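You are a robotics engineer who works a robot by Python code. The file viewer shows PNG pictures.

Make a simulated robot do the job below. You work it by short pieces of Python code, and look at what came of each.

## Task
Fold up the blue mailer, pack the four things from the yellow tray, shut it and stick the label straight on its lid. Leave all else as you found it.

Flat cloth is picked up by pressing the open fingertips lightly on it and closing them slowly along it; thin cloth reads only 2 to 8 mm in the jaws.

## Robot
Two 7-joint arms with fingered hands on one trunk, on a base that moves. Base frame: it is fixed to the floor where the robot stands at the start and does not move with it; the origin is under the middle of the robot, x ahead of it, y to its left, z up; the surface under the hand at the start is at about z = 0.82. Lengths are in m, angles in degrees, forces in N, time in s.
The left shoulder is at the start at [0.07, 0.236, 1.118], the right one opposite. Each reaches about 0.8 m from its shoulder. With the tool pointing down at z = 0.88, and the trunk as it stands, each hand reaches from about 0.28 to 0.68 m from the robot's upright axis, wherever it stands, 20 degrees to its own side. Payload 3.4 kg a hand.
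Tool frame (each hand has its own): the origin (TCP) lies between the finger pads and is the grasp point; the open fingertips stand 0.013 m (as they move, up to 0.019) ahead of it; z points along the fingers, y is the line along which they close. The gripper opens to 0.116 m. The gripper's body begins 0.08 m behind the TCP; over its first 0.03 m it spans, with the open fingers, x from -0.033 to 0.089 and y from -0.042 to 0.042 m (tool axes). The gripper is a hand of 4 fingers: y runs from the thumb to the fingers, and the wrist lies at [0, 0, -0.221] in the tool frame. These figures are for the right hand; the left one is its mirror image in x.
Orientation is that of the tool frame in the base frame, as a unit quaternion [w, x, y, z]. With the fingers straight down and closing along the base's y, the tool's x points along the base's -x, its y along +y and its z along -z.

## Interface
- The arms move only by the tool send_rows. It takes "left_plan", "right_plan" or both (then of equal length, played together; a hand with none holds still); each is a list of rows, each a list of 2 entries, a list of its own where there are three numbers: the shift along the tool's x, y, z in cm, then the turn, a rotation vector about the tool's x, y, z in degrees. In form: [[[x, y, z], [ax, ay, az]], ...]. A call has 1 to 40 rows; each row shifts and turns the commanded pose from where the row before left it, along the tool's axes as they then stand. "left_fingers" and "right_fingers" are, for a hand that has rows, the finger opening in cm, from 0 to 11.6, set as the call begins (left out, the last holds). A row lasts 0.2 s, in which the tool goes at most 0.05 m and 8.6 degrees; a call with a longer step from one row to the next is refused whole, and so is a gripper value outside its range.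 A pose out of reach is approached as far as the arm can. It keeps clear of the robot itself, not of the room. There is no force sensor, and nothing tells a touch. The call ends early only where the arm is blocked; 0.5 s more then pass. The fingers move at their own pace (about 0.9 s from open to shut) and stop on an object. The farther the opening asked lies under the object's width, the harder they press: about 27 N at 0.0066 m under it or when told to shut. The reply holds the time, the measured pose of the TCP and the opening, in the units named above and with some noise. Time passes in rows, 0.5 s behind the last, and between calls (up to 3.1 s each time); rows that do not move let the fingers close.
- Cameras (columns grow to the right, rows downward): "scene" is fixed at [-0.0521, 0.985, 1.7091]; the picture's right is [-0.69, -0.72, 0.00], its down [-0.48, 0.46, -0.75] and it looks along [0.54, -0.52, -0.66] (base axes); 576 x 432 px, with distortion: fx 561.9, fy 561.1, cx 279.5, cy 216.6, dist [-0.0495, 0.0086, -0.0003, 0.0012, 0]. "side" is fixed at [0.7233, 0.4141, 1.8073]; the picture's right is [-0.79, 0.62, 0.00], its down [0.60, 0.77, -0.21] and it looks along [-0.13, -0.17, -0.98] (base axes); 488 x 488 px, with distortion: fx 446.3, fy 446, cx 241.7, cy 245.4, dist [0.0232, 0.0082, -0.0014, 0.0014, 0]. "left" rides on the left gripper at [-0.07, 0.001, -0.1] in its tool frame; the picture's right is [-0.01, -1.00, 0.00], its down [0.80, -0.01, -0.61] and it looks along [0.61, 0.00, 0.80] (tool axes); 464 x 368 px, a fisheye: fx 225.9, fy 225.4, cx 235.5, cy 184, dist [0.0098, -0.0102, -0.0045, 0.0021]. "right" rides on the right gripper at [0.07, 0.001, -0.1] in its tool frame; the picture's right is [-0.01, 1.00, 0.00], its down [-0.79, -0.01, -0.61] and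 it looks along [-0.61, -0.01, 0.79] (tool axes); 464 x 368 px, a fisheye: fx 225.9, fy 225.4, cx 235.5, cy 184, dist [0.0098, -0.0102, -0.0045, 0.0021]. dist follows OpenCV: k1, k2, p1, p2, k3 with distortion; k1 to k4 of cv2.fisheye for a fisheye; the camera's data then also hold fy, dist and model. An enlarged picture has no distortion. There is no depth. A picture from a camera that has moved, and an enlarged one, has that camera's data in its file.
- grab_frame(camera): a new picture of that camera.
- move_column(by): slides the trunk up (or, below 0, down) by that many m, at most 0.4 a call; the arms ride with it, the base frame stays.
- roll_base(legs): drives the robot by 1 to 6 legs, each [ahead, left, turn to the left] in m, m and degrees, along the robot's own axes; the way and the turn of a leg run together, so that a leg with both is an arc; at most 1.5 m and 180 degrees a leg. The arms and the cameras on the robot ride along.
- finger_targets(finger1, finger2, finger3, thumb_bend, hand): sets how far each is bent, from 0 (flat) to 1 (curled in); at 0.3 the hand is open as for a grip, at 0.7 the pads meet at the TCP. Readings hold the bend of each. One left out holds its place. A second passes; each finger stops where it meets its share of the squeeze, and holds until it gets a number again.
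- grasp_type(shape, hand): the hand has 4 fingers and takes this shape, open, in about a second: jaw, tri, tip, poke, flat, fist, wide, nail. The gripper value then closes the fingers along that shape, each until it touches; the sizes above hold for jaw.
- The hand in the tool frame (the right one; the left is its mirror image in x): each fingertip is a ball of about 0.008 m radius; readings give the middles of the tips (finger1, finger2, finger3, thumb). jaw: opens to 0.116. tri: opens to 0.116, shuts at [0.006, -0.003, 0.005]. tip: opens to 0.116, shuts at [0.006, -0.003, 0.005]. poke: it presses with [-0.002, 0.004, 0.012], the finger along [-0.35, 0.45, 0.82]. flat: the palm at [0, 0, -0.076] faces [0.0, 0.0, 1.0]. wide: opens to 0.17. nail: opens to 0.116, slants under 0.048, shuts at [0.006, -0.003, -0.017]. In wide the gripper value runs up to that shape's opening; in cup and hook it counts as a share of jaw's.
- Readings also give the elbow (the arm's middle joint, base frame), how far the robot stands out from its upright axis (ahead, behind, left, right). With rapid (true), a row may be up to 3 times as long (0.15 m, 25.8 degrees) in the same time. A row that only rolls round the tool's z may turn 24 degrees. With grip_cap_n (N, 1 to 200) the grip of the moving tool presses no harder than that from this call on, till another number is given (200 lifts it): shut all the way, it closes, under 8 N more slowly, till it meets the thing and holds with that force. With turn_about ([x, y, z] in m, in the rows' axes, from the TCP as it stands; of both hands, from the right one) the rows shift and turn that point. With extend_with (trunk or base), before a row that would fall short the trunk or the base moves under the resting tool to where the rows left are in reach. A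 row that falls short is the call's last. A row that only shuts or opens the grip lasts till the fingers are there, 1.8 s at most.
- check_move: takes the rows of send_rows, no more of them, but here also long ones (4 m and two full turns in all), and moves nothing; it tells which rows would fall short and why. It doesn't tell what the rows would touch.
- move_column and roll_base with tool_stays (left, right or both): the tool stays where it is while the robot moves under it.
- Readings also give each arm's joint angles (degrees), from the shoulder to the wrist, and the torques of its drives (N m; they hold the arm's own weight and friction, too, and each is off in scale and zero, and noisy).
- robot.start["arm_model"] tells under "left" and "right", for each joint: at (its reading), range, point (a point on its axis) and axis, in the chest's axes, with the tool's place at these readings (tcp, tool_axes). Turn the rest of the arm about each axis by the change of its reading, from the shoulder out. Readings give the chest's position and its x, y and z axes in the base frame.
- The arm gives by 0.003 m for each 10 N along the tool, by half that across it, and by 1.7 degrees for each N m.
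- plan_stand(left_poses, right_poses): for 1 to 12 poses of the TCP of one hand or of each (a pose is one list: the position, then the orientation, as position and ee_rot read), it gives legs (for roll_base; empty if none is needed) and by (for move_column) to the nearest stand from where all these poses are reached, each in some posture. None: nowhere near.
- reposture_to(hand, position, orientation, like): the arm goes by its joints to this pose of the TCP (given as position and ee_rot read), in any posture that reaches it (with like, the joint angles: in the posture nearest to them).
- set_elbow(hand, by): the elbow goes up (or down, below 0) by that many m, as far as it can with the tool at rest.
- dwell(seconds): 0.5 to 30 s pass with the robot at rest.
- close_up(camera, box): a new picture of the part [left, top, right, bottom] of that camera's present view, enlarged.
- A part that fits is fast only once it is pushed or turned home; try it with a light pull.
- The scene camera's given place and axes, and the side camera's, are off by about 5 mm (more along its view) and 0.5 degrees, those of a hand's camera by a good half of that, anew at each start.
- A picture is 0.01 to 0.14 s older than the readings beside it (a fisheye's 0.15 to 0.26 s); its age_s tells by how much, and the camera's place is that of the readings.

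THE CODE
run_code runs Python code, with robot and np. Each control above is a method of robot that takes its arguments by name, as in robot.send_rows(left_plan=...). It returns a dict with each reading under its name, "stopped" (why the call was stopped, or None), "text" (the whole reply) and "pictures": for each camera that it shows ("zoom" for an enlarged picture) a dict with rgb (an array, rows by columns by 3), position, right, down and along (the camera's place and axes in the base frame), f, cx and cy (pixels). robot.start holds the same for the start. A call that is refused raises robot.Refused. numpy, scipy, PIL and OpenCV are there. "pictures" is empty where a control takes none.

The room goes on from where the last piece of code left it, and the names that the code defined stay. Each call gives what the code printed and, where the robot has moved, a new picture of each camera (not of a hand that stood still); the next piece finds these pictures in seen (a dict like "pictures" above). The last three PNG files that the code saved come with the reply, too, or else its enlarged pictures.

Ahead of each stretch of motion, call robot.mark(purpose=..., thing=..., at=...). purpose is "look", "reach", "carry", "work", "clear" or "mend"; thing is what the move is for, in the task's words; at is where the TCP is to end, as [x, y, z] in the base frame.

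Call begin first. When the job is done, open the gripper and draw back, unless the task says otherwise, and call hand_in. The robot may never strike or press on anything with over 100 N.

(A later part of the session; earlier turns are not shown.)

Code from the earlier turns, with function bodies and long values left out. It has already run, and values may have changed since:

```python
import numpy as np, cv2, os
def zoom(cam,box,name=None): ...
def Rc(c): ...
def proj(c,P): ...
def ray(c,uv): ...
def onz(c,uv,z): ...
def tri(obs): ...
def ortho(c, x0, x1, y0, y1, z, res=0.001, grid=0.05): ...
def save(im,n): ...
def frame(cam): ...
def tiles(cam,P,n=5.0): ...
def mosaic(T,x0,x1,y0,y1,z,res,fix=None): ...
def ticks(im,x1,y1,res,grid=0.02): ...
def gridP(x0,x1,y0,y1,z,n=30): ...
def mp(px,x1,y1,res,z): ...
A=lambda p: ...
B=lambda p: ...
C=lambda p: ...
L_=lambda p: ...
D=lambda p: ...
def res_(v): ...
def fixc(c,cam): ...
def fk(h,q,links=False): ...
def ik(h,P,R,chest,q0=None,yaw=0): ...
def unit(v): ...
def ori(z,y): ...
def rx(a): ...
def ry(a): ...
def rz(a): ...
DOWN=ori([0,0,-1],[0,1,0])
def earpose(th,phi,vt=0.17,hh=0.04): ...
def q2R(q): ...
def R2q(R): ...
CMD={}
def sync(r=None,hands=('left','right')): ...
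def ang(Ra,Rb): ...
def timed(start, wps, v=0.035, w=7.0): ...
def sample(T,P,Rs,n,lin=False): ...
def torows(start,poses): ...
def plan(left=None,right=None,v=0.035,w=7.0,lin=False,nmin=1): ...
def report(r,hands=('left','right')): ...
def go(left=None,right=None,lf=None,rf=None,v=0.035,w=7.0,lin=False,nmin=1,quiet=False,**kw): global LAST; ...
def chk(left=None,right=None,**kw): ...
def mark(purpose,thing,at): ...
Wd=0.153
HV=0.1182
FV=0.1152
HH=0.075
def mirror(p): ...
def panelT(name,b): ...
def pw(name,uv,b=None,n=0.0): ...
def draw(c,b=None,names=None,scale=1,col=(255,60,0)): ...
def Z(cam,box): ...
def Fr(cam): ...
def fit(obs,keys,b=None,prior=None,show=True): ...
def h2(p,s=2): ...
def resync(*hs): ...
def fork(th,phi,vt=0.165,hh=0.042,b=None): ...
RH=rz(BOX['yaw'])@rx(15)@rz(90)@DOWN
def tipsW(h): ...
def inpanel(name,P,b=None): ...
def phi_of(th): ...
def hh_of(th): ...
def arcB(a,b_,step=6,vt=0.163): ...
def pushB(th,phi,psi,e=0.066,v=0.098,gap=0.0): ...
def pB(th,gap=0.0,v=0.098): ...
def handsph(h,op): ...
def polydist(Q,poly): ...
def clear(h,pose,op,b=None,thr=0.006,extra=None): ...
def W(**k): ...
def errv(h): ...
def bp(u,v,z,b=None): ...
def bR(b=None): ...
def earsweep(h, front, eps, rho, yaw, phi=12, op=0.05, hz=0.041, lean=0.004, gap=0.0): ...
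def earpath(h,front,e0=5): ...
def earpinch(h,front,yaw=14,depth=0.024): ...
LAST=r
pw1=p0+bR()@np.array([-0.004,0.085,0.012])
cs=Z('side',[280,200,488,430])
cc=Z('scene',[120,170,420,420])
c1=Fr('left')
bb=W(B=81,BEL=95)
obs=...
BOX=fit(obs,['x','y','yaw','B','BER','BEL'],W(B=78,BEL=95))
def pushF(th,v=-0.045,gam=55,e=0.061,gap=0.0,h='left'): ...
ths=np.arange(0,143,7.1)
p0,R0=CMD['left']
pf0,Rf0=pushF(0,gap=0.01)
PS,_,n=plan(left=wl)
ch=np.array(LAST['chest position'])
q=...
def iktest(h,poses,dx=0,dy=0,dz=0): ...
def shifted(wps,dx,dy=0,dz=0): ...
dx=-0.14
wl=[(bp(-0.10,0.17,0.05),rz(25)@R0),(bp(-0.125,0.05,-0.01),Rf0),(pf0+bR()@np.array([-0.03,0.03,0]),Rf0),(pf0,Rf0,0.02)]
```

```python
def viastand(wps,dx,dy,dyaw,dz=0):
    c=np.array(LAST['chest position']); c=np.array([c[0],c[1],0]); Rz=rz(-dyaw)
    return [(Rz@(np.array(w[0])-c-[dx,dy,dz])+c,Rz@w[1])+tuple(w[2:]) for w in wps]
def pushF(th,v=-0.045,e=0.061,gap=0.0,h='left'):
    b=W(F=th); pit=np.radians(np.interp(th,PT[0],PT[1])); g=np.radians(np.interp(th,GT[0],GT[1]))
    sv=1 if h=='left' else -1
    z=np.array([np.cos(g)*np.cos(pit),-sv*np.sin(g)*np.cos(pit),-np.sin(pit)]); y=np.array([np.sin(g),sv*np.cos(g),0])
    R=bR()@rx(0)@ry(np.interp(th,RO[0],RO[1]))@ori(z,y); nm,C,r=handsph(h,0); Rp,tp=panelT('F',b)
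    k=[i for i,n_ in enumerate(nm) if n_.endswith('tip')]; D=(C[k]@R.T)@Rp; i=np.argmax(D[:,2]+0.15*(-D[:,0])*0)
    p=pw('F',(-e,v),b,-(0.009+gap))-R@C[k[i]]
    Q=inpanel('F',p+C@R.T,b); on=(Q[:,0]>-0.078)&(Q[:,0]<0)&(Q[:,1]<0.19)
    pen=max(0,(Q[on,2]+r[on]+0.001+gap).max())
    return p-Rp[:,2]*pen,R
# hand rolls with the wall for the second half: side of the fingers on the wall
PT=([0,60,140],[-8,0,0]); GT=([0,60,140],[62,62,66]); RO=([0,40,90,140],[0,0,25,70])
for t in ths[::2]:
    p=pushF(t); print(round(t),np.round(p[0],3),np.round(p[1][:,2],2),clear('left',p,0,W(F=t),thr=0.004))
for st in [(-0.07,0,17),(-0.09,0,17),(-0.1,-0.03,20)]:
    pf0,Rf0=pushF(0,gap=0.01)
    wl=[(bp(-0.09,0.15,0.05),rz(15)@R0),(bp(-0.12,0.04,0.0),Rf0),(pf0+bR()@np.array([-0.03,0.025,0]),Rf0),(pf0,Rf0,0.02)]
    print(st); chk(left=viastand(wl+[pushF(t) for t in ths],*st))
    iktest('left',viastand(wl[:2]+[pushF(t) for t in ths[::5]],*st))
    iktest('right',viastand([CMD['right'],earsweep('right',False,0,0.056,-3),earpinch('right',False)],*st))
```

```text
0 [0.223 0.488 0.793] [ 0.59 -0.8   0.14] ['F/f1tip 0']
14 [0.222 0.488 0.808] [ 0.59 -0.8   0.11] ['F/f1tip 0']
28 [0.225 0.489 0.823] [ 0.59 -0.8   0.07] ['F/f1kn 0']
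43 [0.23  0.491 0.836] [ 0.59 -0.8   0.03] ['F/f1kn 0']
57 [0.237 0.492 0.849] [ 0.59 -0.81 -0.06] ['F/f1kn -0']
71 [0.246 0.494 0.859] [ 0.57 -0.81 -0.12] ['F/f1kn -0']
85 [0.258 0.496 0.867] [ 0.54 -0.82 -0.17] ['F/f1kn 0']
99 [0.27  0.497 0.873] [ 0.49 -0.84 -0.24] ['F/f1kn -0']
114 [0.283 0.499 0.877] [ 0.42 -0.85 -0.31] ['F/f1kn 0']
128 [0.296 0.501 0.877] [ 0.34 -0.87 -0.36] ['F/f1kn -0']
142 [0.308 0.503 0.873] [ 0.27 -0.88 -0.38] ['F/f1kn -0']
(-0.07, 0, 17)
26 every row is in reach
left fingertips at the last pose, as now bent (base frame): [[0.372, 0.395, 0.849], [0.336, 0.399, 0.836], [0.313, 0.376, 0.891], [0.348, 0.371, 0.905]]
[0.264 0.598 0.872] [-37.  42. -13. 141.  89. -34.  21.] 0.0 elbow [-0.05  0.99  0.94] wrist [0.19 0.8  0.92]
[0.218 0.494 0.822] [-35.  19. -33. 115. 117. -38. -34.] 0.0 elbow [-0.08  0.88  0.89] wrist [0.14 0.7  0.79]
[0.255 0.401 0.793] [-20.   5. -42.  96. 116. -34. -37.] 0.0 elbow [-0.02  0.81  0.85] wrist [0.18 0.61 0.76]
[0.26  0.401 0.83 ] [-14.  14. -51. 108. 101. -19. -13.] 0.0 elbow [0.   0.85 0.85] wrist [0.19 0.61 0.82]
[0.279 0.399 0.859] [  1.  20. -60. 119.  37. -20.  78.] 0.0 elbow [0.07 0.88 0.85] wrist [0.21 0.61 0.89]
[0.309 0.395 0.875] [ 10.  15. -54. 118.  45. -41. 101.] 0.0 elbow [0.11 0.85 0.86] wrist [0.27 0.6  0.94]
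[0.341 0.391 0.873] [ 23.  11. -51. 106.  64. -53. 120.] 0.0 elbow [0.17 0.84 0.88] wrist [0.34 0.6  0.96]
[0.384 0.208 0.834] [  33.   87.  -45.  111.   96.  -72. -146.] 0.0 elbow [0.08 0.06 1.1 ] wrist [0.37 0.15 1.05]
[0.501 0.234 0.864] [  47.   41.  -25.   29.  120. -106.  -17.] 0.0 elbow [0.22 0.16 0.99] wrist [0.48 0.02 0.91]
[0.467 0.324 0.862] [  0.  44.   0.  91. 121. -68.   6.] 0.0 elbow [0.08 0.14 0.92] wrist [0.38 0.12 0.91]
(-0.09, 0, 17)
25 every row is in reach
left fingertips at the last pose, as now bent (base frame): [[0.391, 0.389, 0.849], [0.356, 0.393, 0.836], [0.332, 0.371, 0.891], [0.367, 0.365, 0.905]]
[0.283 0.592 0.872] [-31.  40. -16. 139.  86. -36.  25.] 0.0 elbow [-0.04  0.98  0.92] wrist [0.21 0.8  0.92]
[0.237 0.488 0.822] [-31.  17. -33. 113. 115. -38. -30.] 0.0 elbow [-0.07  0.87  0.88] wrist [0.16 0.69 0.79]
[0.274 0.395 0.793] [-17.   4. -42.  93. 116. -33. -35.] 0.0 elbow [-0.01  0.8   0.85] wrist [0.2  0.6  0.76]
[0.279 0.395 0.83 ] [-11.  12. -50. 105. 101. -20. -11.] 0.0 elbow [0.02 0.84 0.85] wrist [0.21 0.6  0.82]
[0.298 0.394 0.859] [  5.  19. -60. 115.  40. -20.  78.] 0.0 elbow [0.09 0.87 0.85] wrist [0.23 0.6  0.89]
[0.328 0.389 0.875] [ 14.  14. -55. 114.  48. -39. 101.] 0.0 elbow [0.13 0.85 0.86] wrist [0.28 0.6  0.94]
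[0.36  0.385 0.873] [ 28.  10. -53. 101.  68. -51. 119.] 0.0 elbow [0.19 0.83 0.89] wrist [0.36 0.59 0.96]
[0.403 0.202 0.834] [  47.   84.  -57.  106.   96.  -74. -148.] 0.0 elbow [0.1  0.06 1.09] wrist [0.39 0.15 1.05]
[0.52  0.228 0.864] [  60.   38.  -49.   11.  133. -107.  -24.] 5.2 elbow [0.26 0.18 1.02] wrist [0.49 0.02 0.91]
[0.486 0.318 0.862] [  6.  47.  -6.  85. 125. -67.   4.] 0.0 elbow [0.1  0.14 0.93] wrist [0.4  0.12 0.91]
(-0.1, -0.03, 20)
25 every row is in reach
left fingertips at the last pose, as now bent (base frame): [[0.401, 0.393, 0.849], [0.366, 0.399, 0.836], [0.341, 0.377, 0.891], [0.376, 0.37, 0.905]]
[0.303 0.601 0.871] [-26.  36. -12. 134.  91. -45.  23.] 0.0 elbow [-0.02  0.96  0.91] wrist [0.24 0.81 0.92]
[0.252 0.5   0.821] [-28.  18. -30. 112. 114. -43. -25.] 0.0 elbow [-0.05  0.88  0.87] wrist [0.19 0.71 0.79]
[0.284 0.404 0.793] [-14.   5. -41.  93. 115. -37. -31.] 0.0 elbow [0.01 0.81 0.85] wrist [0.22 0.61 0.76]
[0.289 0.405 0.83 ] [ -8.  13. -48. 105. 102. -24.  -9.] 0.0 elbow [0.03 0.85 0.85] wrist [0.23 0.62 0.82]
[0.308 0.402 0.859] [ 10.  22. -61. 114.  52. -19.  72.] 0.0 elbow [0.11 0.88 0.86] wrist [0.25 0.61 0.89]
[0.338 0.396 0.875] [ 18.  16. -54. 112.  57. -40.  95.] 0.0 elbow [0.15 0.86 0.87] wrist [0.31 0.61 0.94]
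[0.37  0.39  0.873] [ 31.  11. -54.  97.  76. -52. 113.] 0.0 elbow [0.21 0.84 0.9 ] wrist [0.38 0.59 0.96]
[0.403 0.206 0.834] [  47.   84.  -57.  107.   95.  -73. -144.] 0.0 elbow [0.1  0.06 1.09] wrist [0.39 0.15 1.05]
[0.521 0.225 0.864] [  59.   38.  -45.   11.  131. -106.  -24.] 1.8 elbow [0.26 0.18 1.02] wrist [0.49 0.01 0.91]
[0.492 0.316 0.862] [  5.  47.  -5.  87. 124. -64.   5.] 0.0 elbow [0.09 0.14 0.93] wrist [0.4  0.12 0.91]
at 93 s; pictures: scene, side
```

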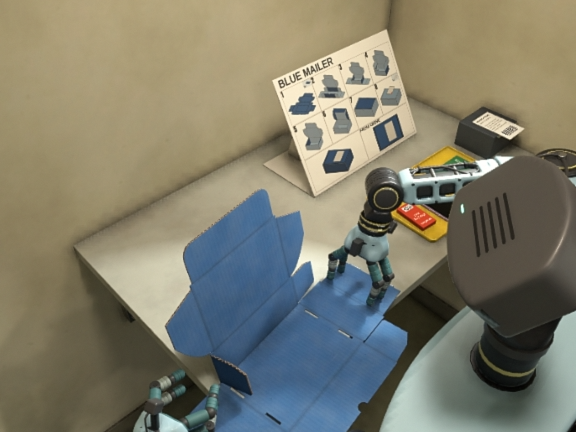

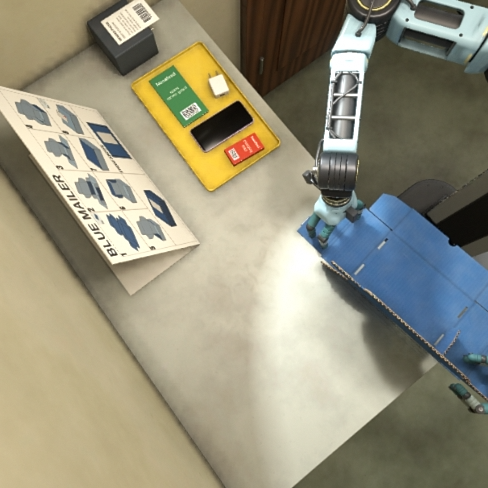

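```python
Rhold=CMD['right']
mark('reach','blue mailer front wall',[0.266,0.846,0.874])
r=robot.roll_base(legs=[[-0.075,0.0,17]],tool_stays='right'); LAST=r; print(r['text'])
sync(r,['left']); print(errv('right'))
cs=Z('side',[280,200,488,430]); save(draw(cs,scale=2),'a1.png')
```

```text
time_s: 96.3
left_position: [0.2676, 0.8488, 0.8752]
left_ee_rot: [0.566, 0.338, 0.701, -0.272]
left_opening: 0.0493
left_shape: jaw
left_bend: [0.53, 0.53, 0.53, 0.53]
left_fingertips: [[-0.0188, 0.0328, 0.0043], [0.0197, 0.0325, 0.0047], [0.0198, -0.0334, 0.0056], [-0.0185, -0.0329, 0.0055]]
left_joint angles: [-14.0, 33.7, 7.9, 113.3, 106.6, -64.9, 16.8]
left_joint torques: [5.05, 5.05, 3.07, 4.87, 0.7, 0.26, 0.02]
left_elbow: [-0.1633, 0.9477, 0.8913]
right_position: [0.4024, 0.3422, 0.8406]
right_ee_rot: [-0.085, 0.721, -0.682, -0.091]
right_opening: 0.0855
right_shape: jaw
right_bend: [0.41, 0.41, 0.41, 0.41]
right_fingertips: [[0.0189, 0.051, 0.0049], [-0.0188, 0.0496, 0.0057], [-0.0188, -0.0509, 0.0056], [0.0187, -0.0507, 0.0054]]
right_joint angles: [80.1, 86.4, -91.2, 111.3, 97.3, -71.1, -144.1]
right_joint torques: [1.49, 1.59, 0.31, -0.83, -0.56, -0.17, 0.0]
right_elbow: [0.166, 0.1067, 1.1109]
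trunk travel left (down, up): [-0.625, 0.315]
robot x, y, heading: [-0.0935, 0.5587, 16.6]
stands out: [0.48, 0.263, 0.459, 0.567]
chest position: [-0.0922, 0.5618, 1.1189]
chest axes: [[0.9573, 0.2889, 0.0004], [-0.2889, 0.9573, -0.0014], [-0.0008, 0.0013, 1.0]]
[-0.1472  0.5814  6.1   ]
at 96 s; pictures: scene, left, side, a1.png
```

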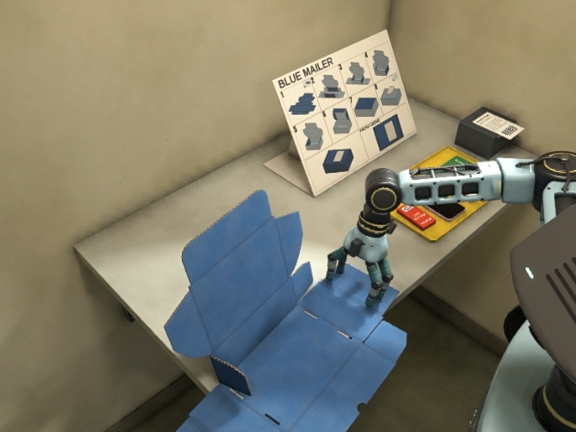

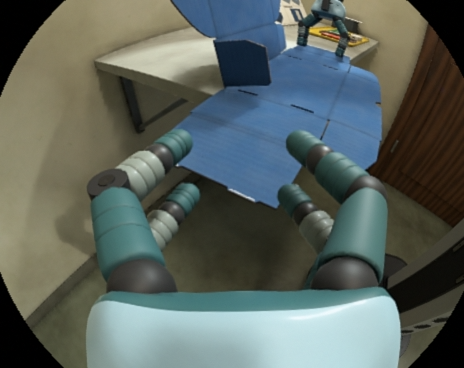

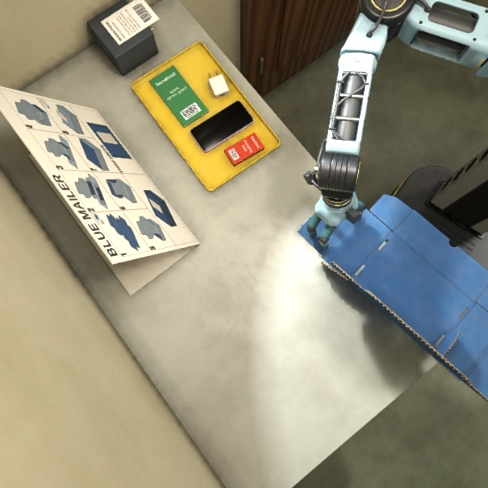

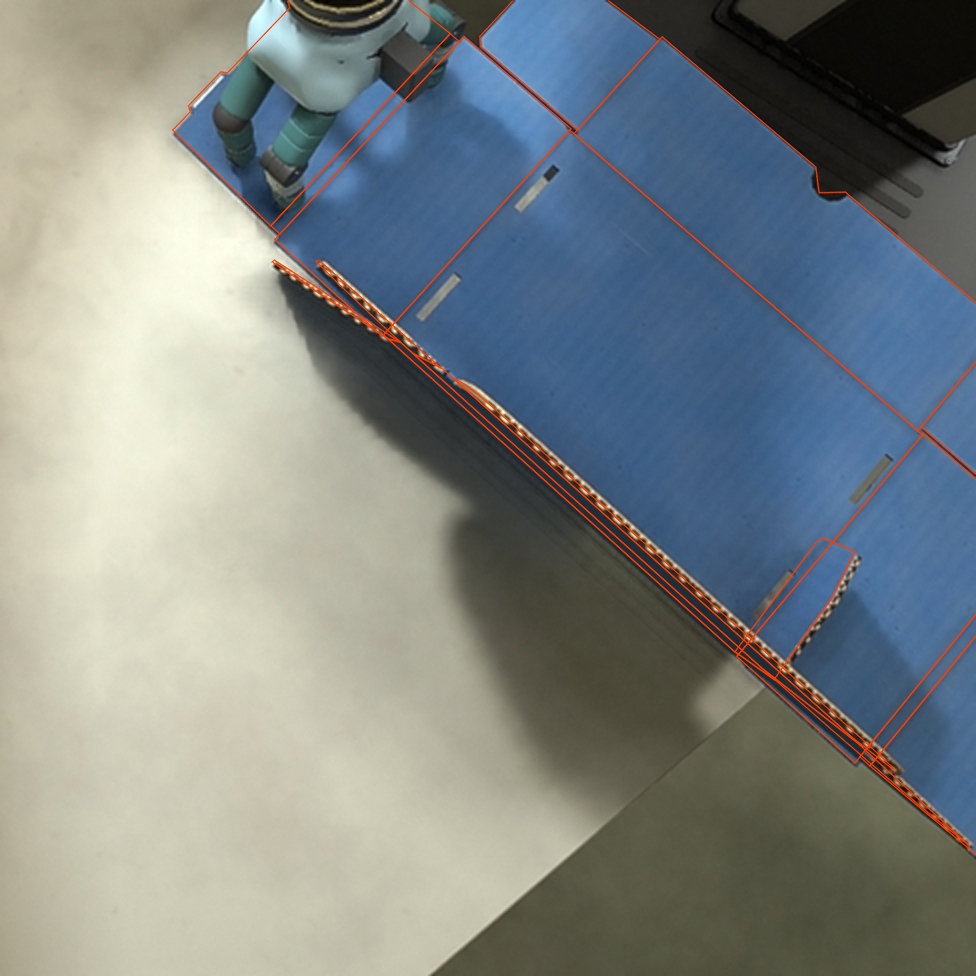

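```python
BOX['y']+=0.0015
def iktest(h,poses):
    q=LAST[h+'_joint angles']; ch=np.array(LAST['chest position']); a=LAST['chest axes'][0]; yaw=np.degrees(np.arctan2(a[1],a[0]))
    for p in poses:
        q,e1,e2=ik(h,p[0],p[1],ch,q,yaw); P,RT_,pts,ax=fk(h,q,True); pts=pts@rz(yaw).T+ch; print(np.round(p[0],3),np.round(q),round(e1,1),'elbow',np.round(pts[3],2),'wrist',np.round(pts[5],2))
p0,R0=CMD['left']
pf0,Rf0=pushF(0,gap=0.008)
wl=[(bp(-0.06,0.20,0.052),R0),(bp(-0.115,0.10,0.02),Rf0),(pf0+bR()@np.array([-0.045,0.05,0]),Rf0),(pf0,Rf0,0.02)]
PS,_,n=plan(left=wl)
bad=[(i,clear('left',p,max(0,0.05-0.026*i))) for i,p in enumerate(PS['left'])]; print(bad)
ths=np.linspace(0,132,20)
rr=chk(left=wl+[pushF(t) for t in ths])
if not any(b_[1] for b_ in bad) and 'every row' in rr['text']:
    mark('reach','blue mailer front wall',pf0)
    r=go(left=wl,lf=0.0,grip_cap_n=200)
    mark('work','blue mailer front wall',pushF(140)[0])
    r=go(left=[pushF(t) for t in ths[:8]],v=0.011)
    cc=Z('scene',[150,230,450,432]); save(draw(cc,W(F=ths[7]),scale=2),'a1.png')
```

```text
[(0, []), (1, []), (2, []), (3, []), (4, []), (5, []), (6, []), (7, []), (8, []), (9, []), (10, []), (11, []), (12, []), (13, [])]
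25 every row is in reach
left fingertips at the last pose, as now bent (base frame): [[0.33, 0.517, 0.856], [0.296, 0.511, 0.839], [0.273, 0.481, 0.891], [0.307, 0.486, 0.909]]
rows 14
t 100.6 stopped None
  left [0.2225 0.4883 0.7841] err mm [-0.6 -1.  -0.9] deg [0.1 0.1 0. ] open 0.0 q [-28, -6, -28, 95, 99, -48, -32]
  right [0.4044 0.3415 0.8399] err mm [ 1.9 -0.1  5.4] deg [-0.8 -0.   0.1] open 0.0851 q [80, 86, -91, 111, 97, -71, -144]
rows 6
t 102.4 stopped None
  left [0.233  0.4915 0.8393] err mm [ 0.4 -1.2 -2.2] deg [-0.1 -0.1 -0.1] open 0.0 q [-29, -1, -35, 114, 72, -39, 4]
  right [0.4044 0.3415 0.8402] err mm [ 1.9 -0.1  5.7] deg [-0.6 -0.   0.1] open 0.0853 q [80, 86, -91, 111, 97, -71, -144]
at 102 s; pictures: scene, left, side, a1.png
```

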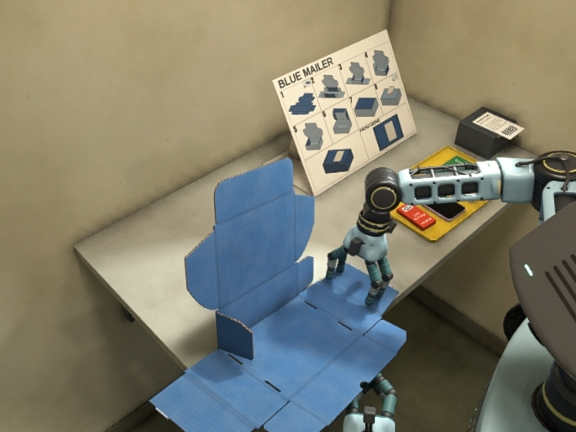

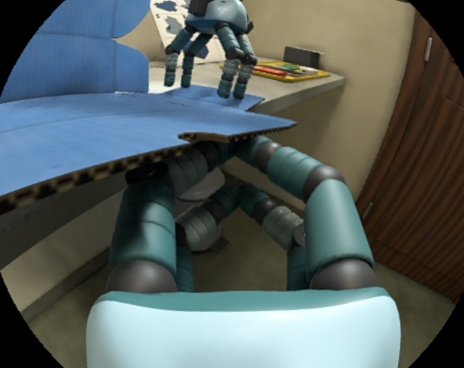

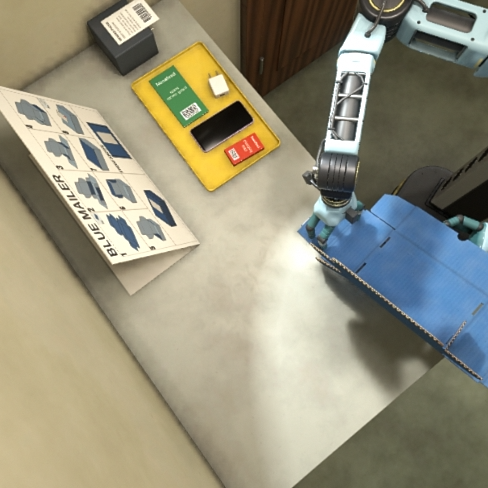

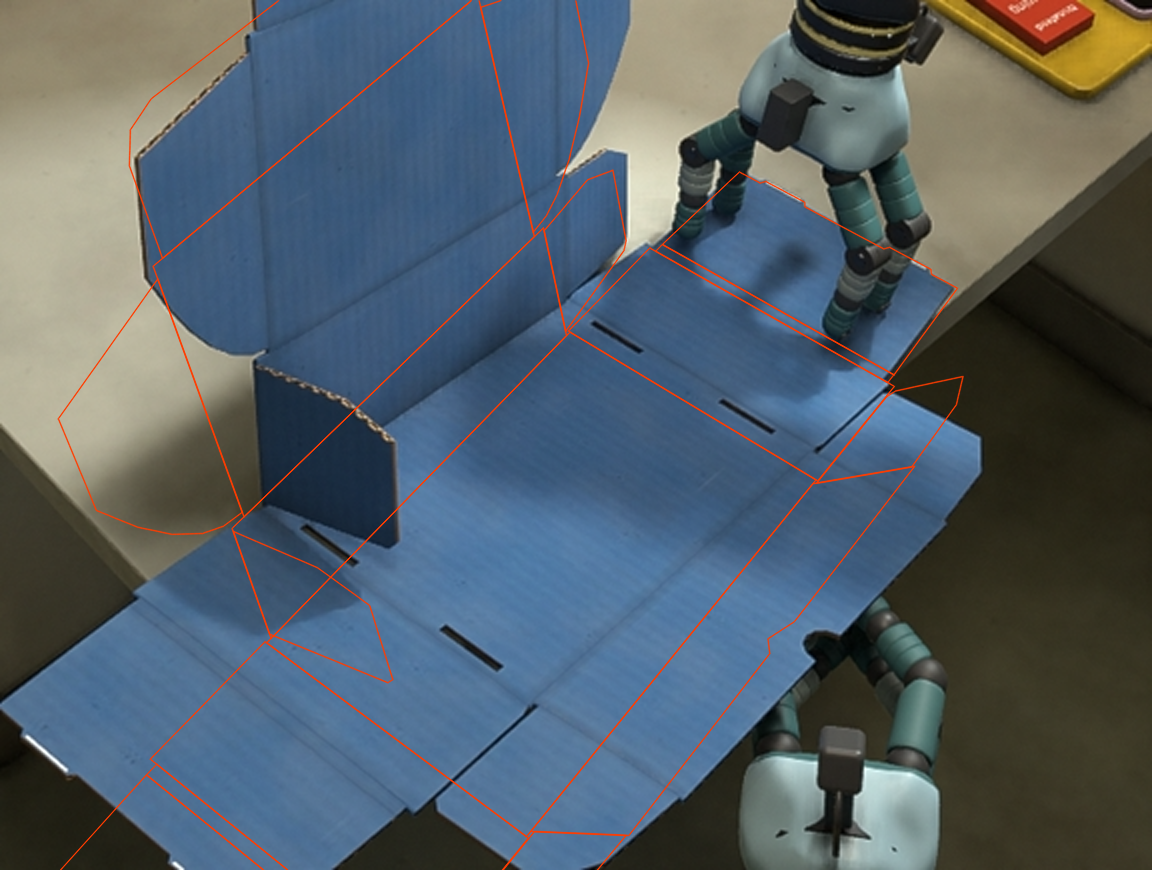

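```python
resync('left')
VF=0.05
pf0,Rf0=pushF(0,v=VF,gap=0.009)
mark('mend','blue mailer front wall',pf0)
r=go(left=[pushF(20)+(0.015,),pushF(0,gap=0.008)+(0.012,),(pf0,Rf0,0.03)])
cs=Z('side',[280,200,488,430]); save(draw(cs,scale=2),'a1.png')
cc=Z('scene',[150,230,450,432]); save(draw(cc,scale=2),'a2.png')
RH2=bR()@rx(15)@rz(90)@DOWN
pH2=bp(0.112,-0.055+0.017,0); pH2[2]=0.842
for t in (0,60,100,120,143): print(t,clear('right',(pH2,RH2),0,W(F=t)),clear('left',pushF(t,v=VF),0,W(F=t)))
def hh(pl,opl,pr,opr):
    n1,C1,r1=handsph('left',opl); n2,C2,r2=handsph('right',opr); C1=pl[0]+C1@pl[1].T; C2=pr[0]+C2@pr[1].T
    D=np.linalg.norm(C1[:,None]-C2[None],axis=-1)-r1[:,None]-r2[None]; i,j=np.unravel_index(D.argmin(),D.shape); return n1[i],n2[j],round(D[i,j]*1000)
print([hh(pushF(t,v=VF),0,(pH2,RH2),0) for t in (90,120,143)])
```

```text
rows 8
t 104.6 stopped None
  left [0.2094 0.5831 0.7847] err mm [ 0.2 -0.2  0.7] deg [ 0.3 -0.1 -0.2] open 0.0 q [-30, 5, -20, 103, 107, -54, -27]
  right [0.4042 0.341  0.84  ] err mm [ 1.7 -0.6  5.5] deg [-0.6  0.1  0.2] open 0.0836 q [80, 86, -91, 111, 97, -72, -144]
0 ['base/f1tip 2', 'table/f1tip 4'] ['F/f1tip 0', 'FEL/f1prox 6']
60 ['base/f1tip 2', 'table/f1tip 4'] ['F/f1kn -0', 'FEL/f1kn 4']
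100 ['base/f1tip 2', 'table/f1tip 4'] ['F/f1kn 0', 'FEL/f1kn 4']
120 ['base/f1tip 2', 'table/f1tip 4'] ['F/f1kn 0', 'FEL/f1kn 4']
143 ['base/f1tip 2', 'table/f1tip 4'] ['F/f1kn -0', 'FEL/f1kn 4']
[('f1tip', 'f2kn', 103), ('f1tip', 'f2kn', 82), ('thtip', 'f2kn', 67)]
at 105 s; pictures: scene, left, side, a1.png, a2.png
```

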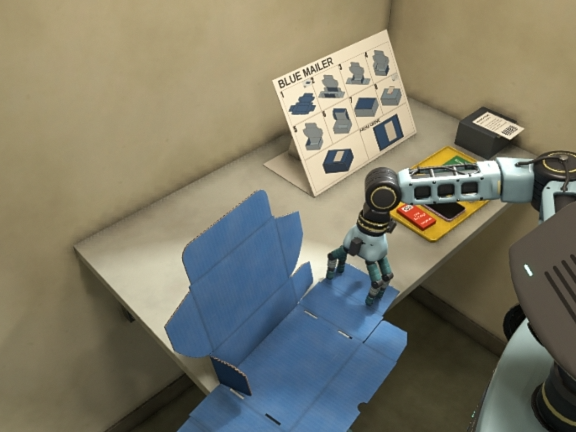

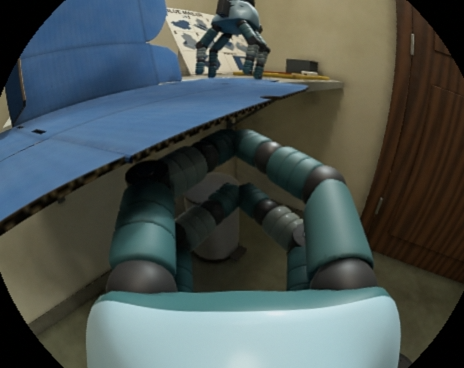

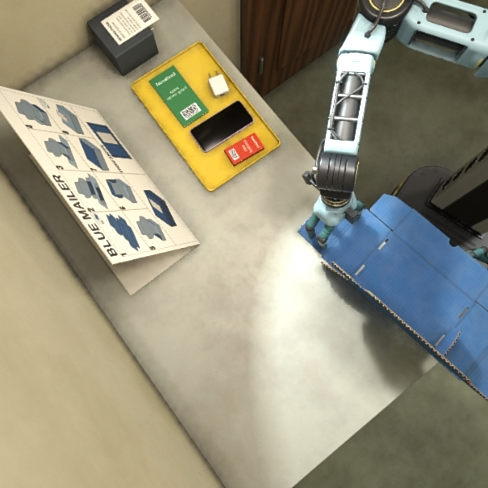

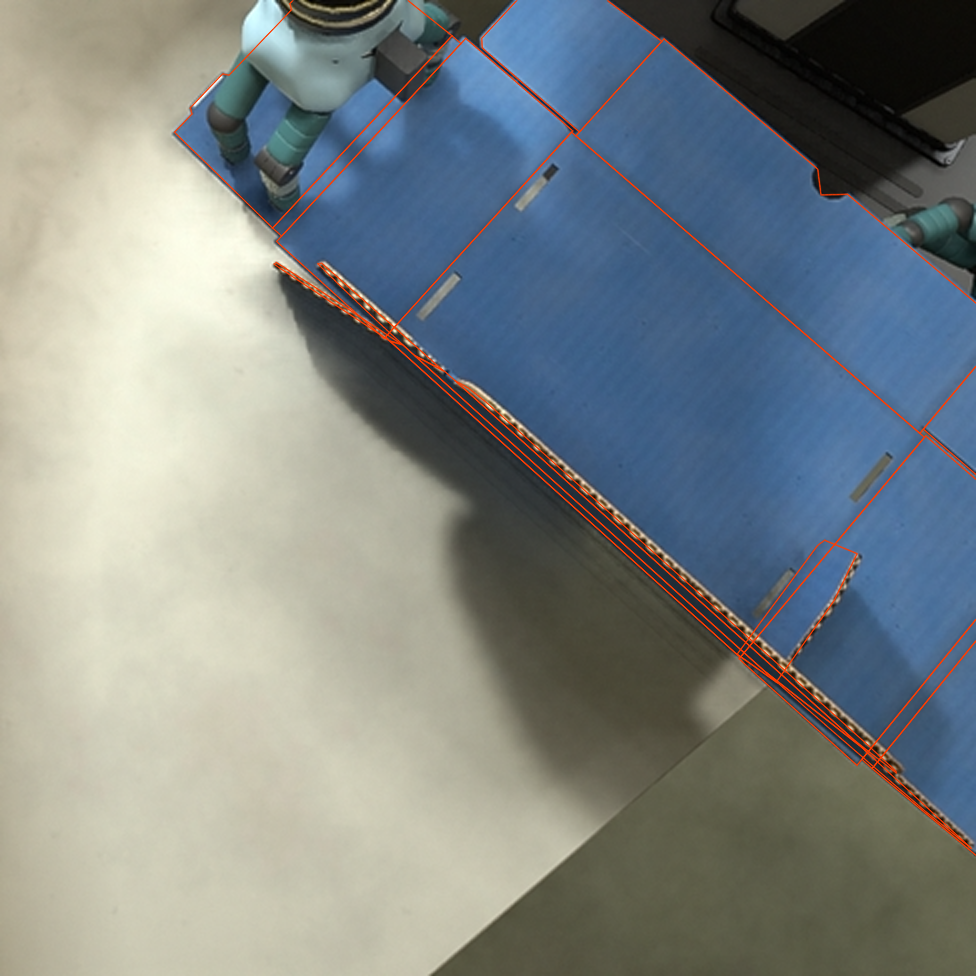

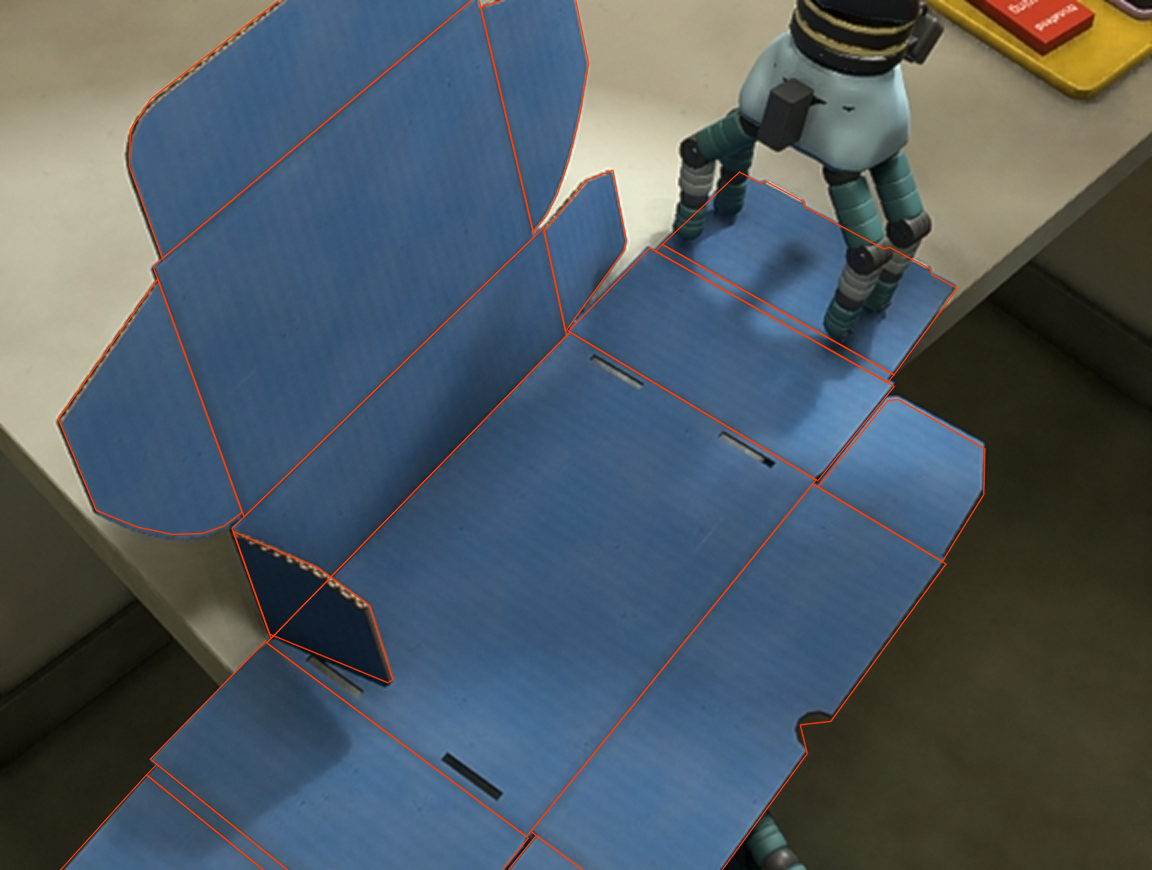

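```python
p0=CMD['right'][0]
wr=[(np.array([p0[0],p0[1]+0.003,0.856]),RH,0.012),(pH2+[0,-0.02,0.022],RH2,0.035),(pH2+[0,0,0.005],RH2,0.015),(pH2+[0,0,-0.005],RH2,0.005)]
PS,_,n=plan(right=wr); print([(i,clear('right',p,max(0,0.085-0.026*max(0,i-1)))) for i,p in enumerate(PS['right'])])
mark('mend','blue mailer',pH2)
r=go(right=wr[:1],quiet=True)
r=go(right=wr[1:],rf=0.0)
print(r['right_fingertips'],r['right_joint torques'])
```

```text
[(0, []), (1, []), (2, []), (3, []), (4, []), (5, []), (6, []), (7, []), (8, ['base/f1tip 6']), (9, ['base/f1tip 0', 'table/f1tip 3']), (10, ['base/f1tip -3', 'table/f1tip -1'])]
rows 9
t 108.7 stopped None
  left [0.2092 0.5834 0.7844] err mm [-0.   0.1  0.4] deg [ 0.3 -0.1 -0.1] open 0.0 q [-30, 5, -20, 103, 107, -54, -27]
  right [0.4006 0.5259 0.8418] err mm [-0.4  1.5  4.8] deg [-0.6  0.1 -0.1] open 0.0211 q [82, 56, -91, 108, 91, -72, -122]
[[0.019, 0.0217, 0.0046], [-0.0192, 0.0197, 0.0051], [-0.0183, -0.0196, 0.0054], [0.0183, -0.0156, 0.0048]] [10.37, 1.09, 6.0, -0.54, -0.19, 0.13, -0.02]
at 109 s; pictures: scene, right, side
```

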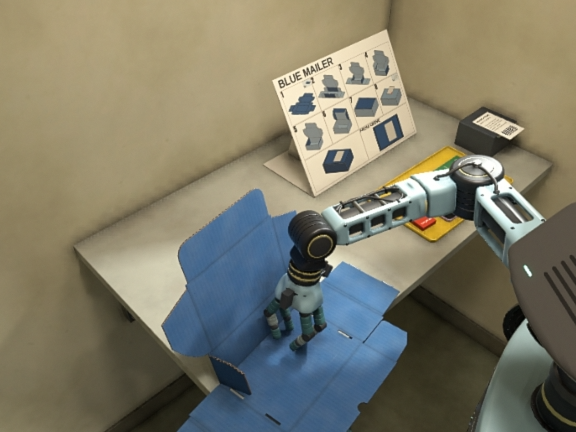

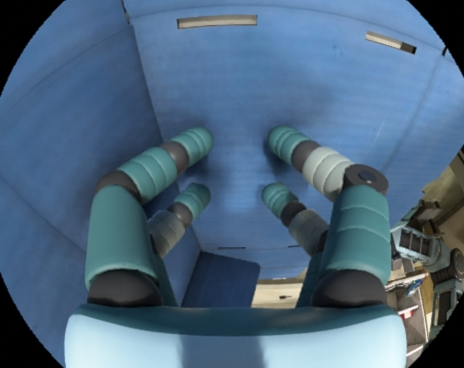

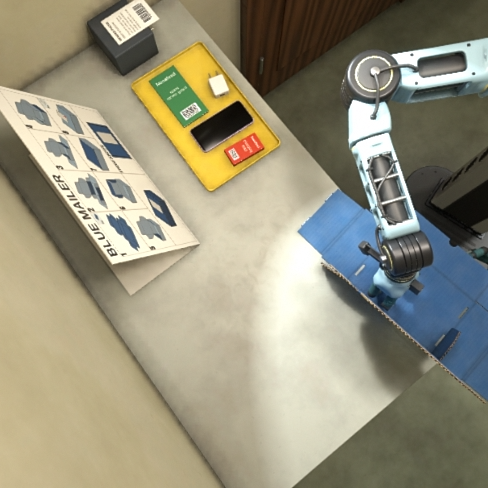

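```python
resync('left')
mark('work','blue mailer front wall',pushF(140,v=VF)[0])
r=go(left=[pushF(t,v=VF) for t in np.linspace(0,55,9)],v=0.011)
print(r['right_fingertips'],r['left_joint torques'])
cc=Z('scene',[150,230,450,432]); save(draw(cc,W(F=55),scale=2),'a1.png')
```

```text
rows 6
t 110.6 stopped None
  left [0.2178 0.5913 0.8473] err mm [-3.9  4.   0.2] deg [-0.3  0.   0.2] open 0.0 q [-28, 15, -25, 125, 83, -42, 14]
  right [0.4005 0.5262 0.849 ] err mm [-0.5  1.8 12. ] deg [-1.1 -0.2 -0.2] open 0.0 q [82, 56, -90, 108, 91, -73, -121]
[[0.0194, 0.0058, 0.0021], [-0.0194, 0.0047, 0.0049], [-0.019, -0.0048, 0.005], [0.0174, -0.0026, 0.0043]] [2.6, -2.12, -1.43, 8.53, 0.91, 0.39, -0.08]
at 111 s; pictures: scene, right, left, side, a1.png
```

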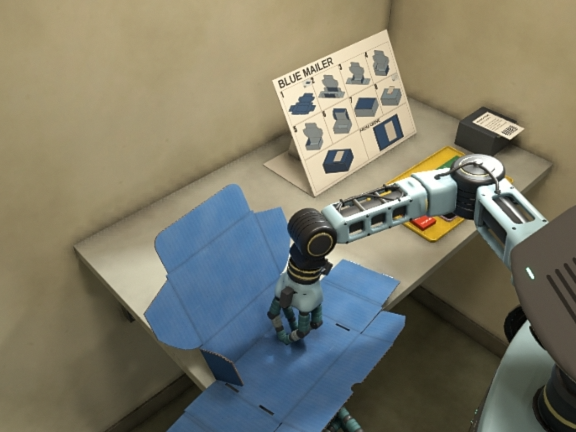

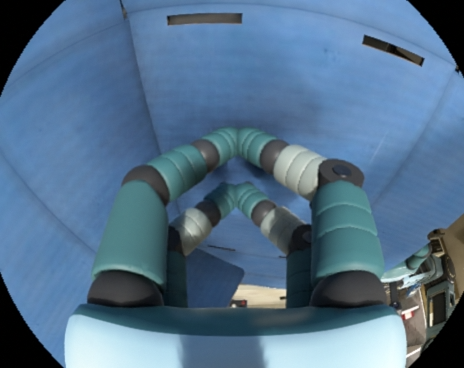

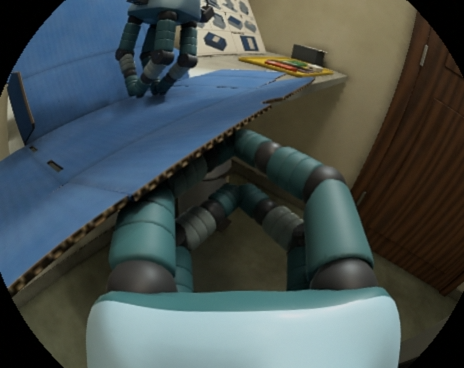

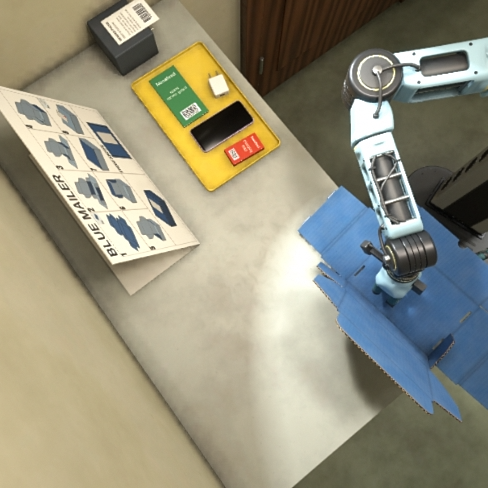

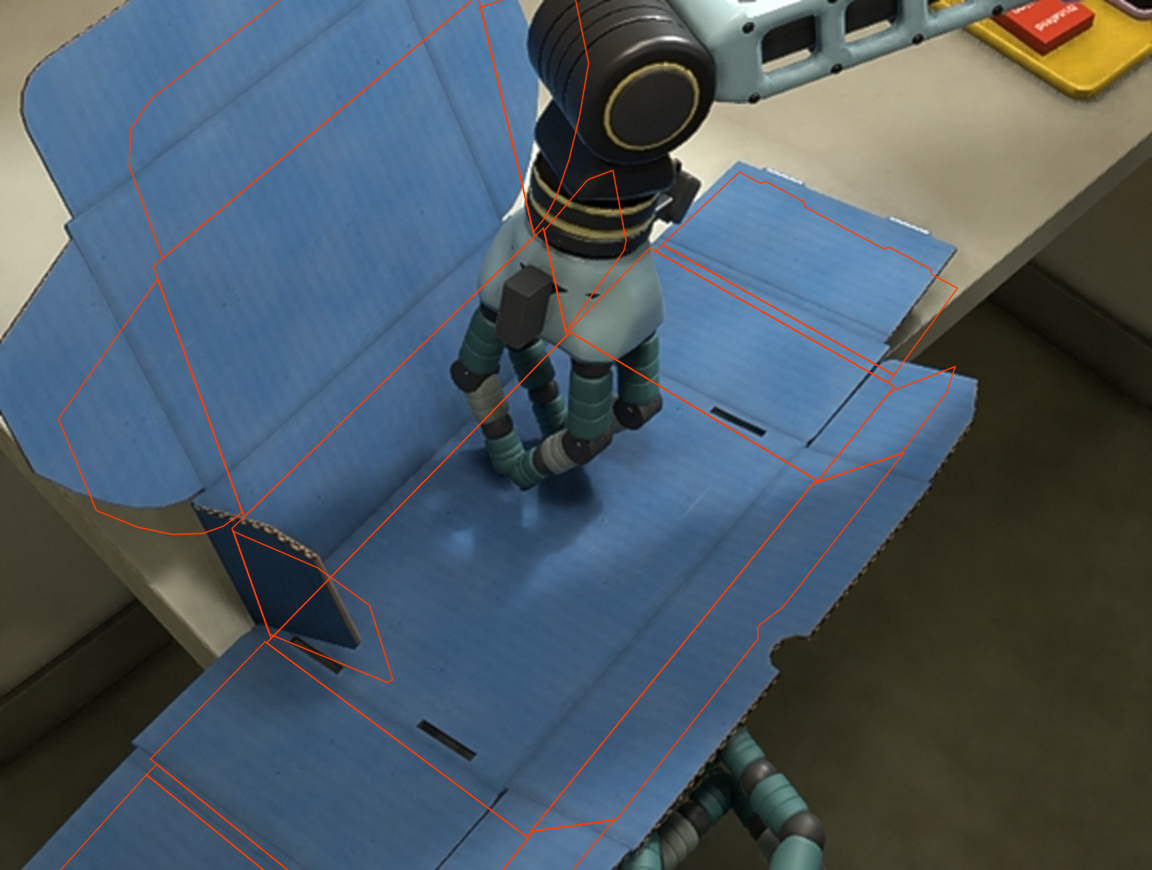

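```python
cs=Z('side',[280,170,488,430]); save(draw(cs,W(pitch=10,z=0.848,F=15),scale=2),'a2.png')
obs=[(cc,'base',(0.153,HV),h2((256,627))),(cc,'base',(0,HV),h2((506,793))),(cc,'base',(0,-HV),h2((807,446))),(cc,'IR',(0.147,-0.2724),h2((738,161))),(cc,'IR',(0.006,-0.2724),h2((956,247))),(cc,'OL',(0.154,0.1932),h2((133,743))),
(cc,'FER',(-0.057,-0.187),h2((976,380))),(cc,'F',(-HH,-FV),h2((932,483))),(cc,'F',(-HH,0.01),h2((778,676))),(cc,'F',(-HH,-0.01),h2((808,637))),(cc,'lid',(0.377,0.1075),h2((66,228))),(cc,'BEL',(Wd+0.057,0.187),h2((322,560))),(cc,'BEL',(Wd+0.007,0.187),h2((359,642)))]
b=fit(obs,['x','y','z','yaw','pitch','roll','F','B','BEL'],W(pitch=10,z=0.848,F=15))
save(draw(cc,b,scale=2),'a1.png')
print(inpanel('F',tipsW('left'),b)); print(inpanel('base',tipsW('right'),b)); print(LAST['right_joint torques'])
```

```text
{'x': 0.2947, 'y': 0.5478, 'z': 0.8449, 'yaw': 7.1, 'pitch': 8.7, 'roll': -0.8, 'F': 15.0, 'B': 73.3, 'BEL': 96.1} res [-1.3, 0.1, -1.9, 1.0, -0.4, -2.1, -0.1, -0.0, -0.1, 2.6, 1.2, -0.9, 0.4, -0.6, 0.1, 0.1, 2.2, -2.2, -0.1, 1.3, 0.1, 0.4, -1.1, -0.3, 1.3, 0.3]
[[-0.0639  0.0527 -0.005 ]
 [-0.055   0.0515 -0.0417]
 [-0.063   0.0466 -0.0446]
 [-0.0721  0.0494 -0.0077]]
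[[ 0.0961 -0.0531  0.0114]
 [ 0.0955 -0.0149  0.0185]
 [ 0.1049 -0.0151  0.0198]
 [ 0.1046 -0.0505  0.0111]]
[3.88, 2.11, -0.12, -0.67, -0.64, -0.27, -0.04]
at 111 s; pictures: a2.png, a1.png
```

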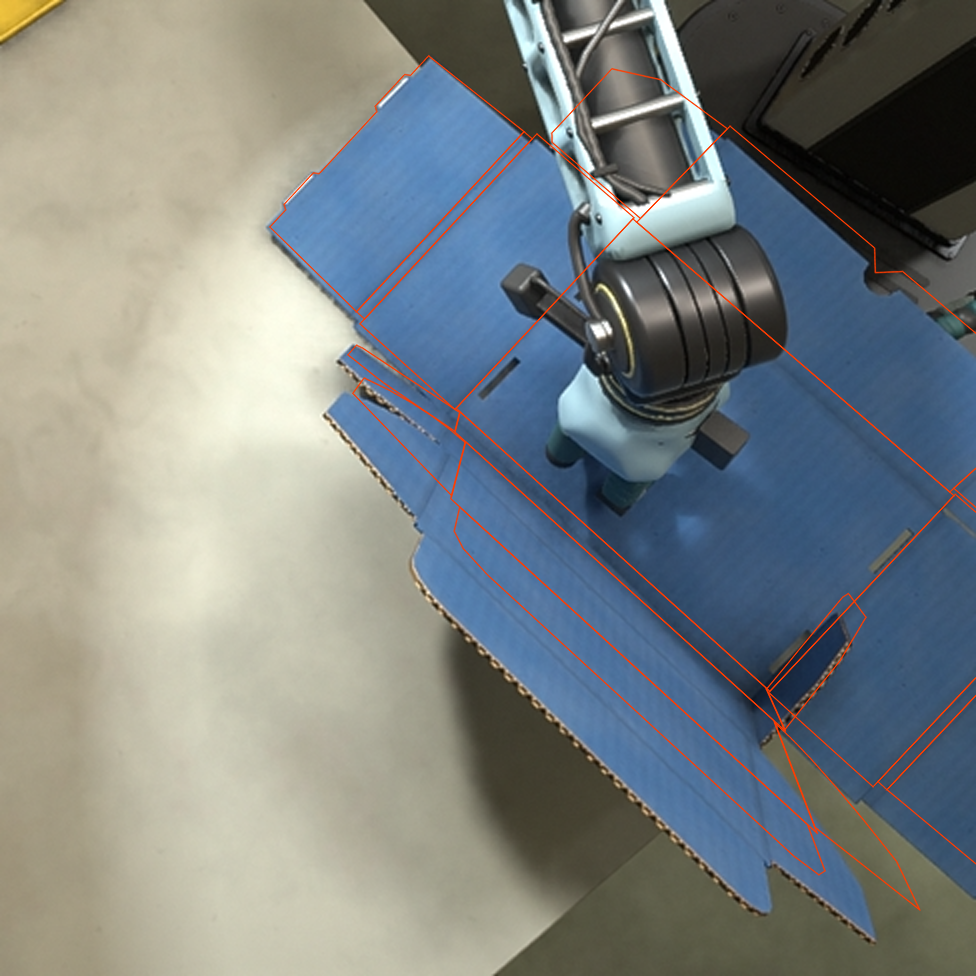

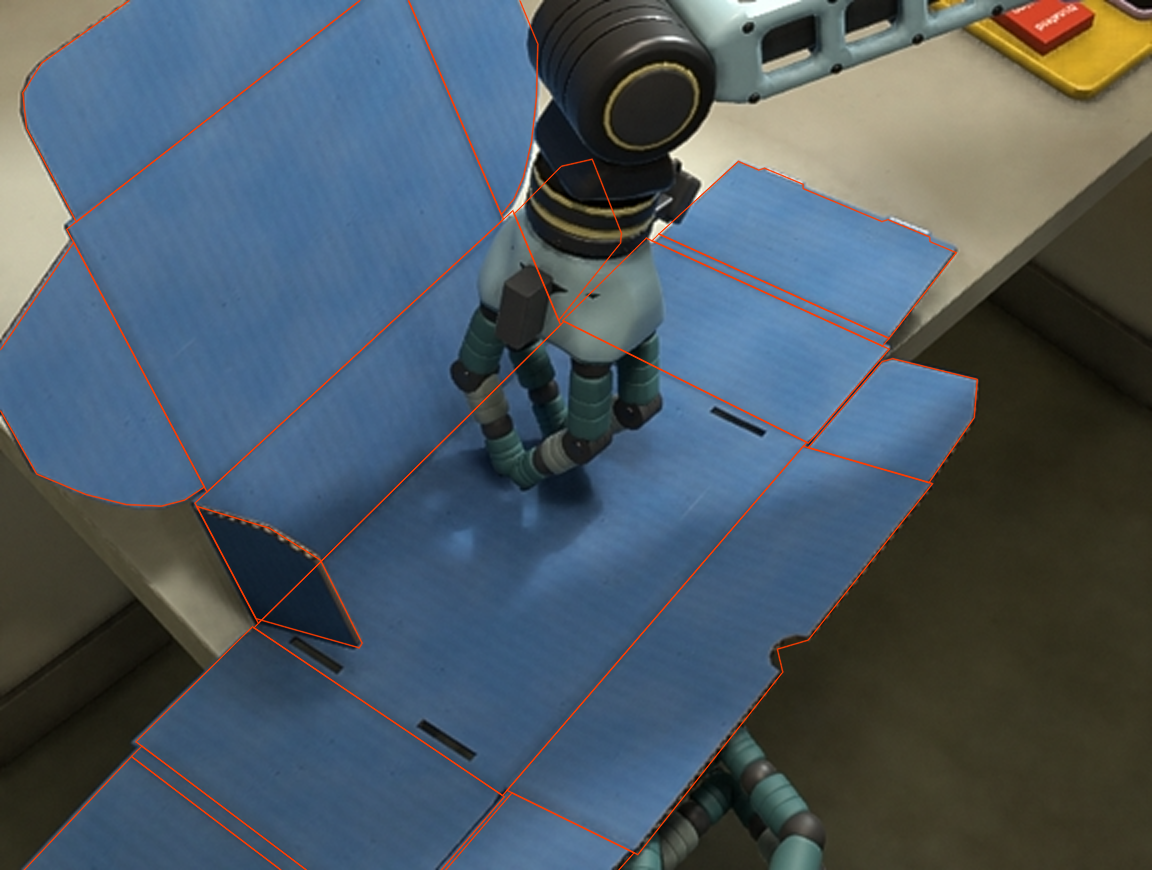

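```python
def pushF2(b,tho,v=VF,e=0.061,gap=0.0,h='left'):
    pit=np.radians(np.interp(tho,PT[0],PT[1])); g=np.radians(np.interp(tho,GT[0],GT[1]))
    z=np.array([np.cos(g)*np.cos(pit),-np.sin(g)*np.cos(pit),-np.sin(pit)]); y=np.array([np.sin(g),np.cos(g),0])
    R=rz(BOX['yaw'])@ry(np.interp(tho,RO[0],RO[1]))@ori(z,y); nm,C,r=handsph(h,0); Rp,tp=panelT('F',b)
    i=nm.index('f1tip')
    p=pw('F',(-e,v),b,-(0.009+gap))-R@C[i]
    Q=inpanel('F',p+C@R.T,b); on=(Q[:,0]>-0.078)&(Q[:,0]<0)&(Q[:,1]<0.19)
    pen=max(0,(Q[on,2]+r[on]+0.001+gap).max())
    return p-Rp[:,2]*pen,R
bt=dict(b)
def Bt(**k): d=dict(bt); d.update(k); return d
print(pushF2(Bt(),55,e=0.064)[0],CMD['left'][0],LAST['left_position'])
wl=[pushF2(Bt(F=f),55,e=e) for f,e in((24,0.062),(31,0.060),(38,0.058))]
print([w[0] for w in wl])
r=go(left=wl,v=0.006)
print(r['left_joint torques'],r['right_joint torques'])
cc=Z('scene',[150,230,450,432]); save(draw(cc,Bt(F=38),scale=2),'a1.png')
```

```text
[0.2137 0.5884 0.8411] [0.2217 0.5873 0.8471] [0.2178, 0.5913, 0.8473]
[array([0.2186, 0.5891, 0.85  ]), array([0.2235, 0.5898, 0.8559]), array([0.229 , 0.5906, 0.8609])]
rows 4
t 111.8 stopped None
  left [0.2264 0.5934 0.8598] err mm [-2.6  2.8 -1.1] deg [-0.4 -0.2  0.3] open 0.0 q [-27, 15, -25, 126, 81, -42, 18]
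  right [0.4017 0.5267 0.8504] err mm [ 0.7  2.3 13.4] deg [-1.  -0.3 -0.1] open 0.0 q [82, 56, -90, 108, 91, -73, -121]
[3.83, -3.23, -0.76, 8.49, 0.84, 0.63, -0.11] [1.71, 2.3, -1.83, -0.11, -0.28, -0.86, 0.01]
at 112 s; pictures: scene, left, side, a1.png
```

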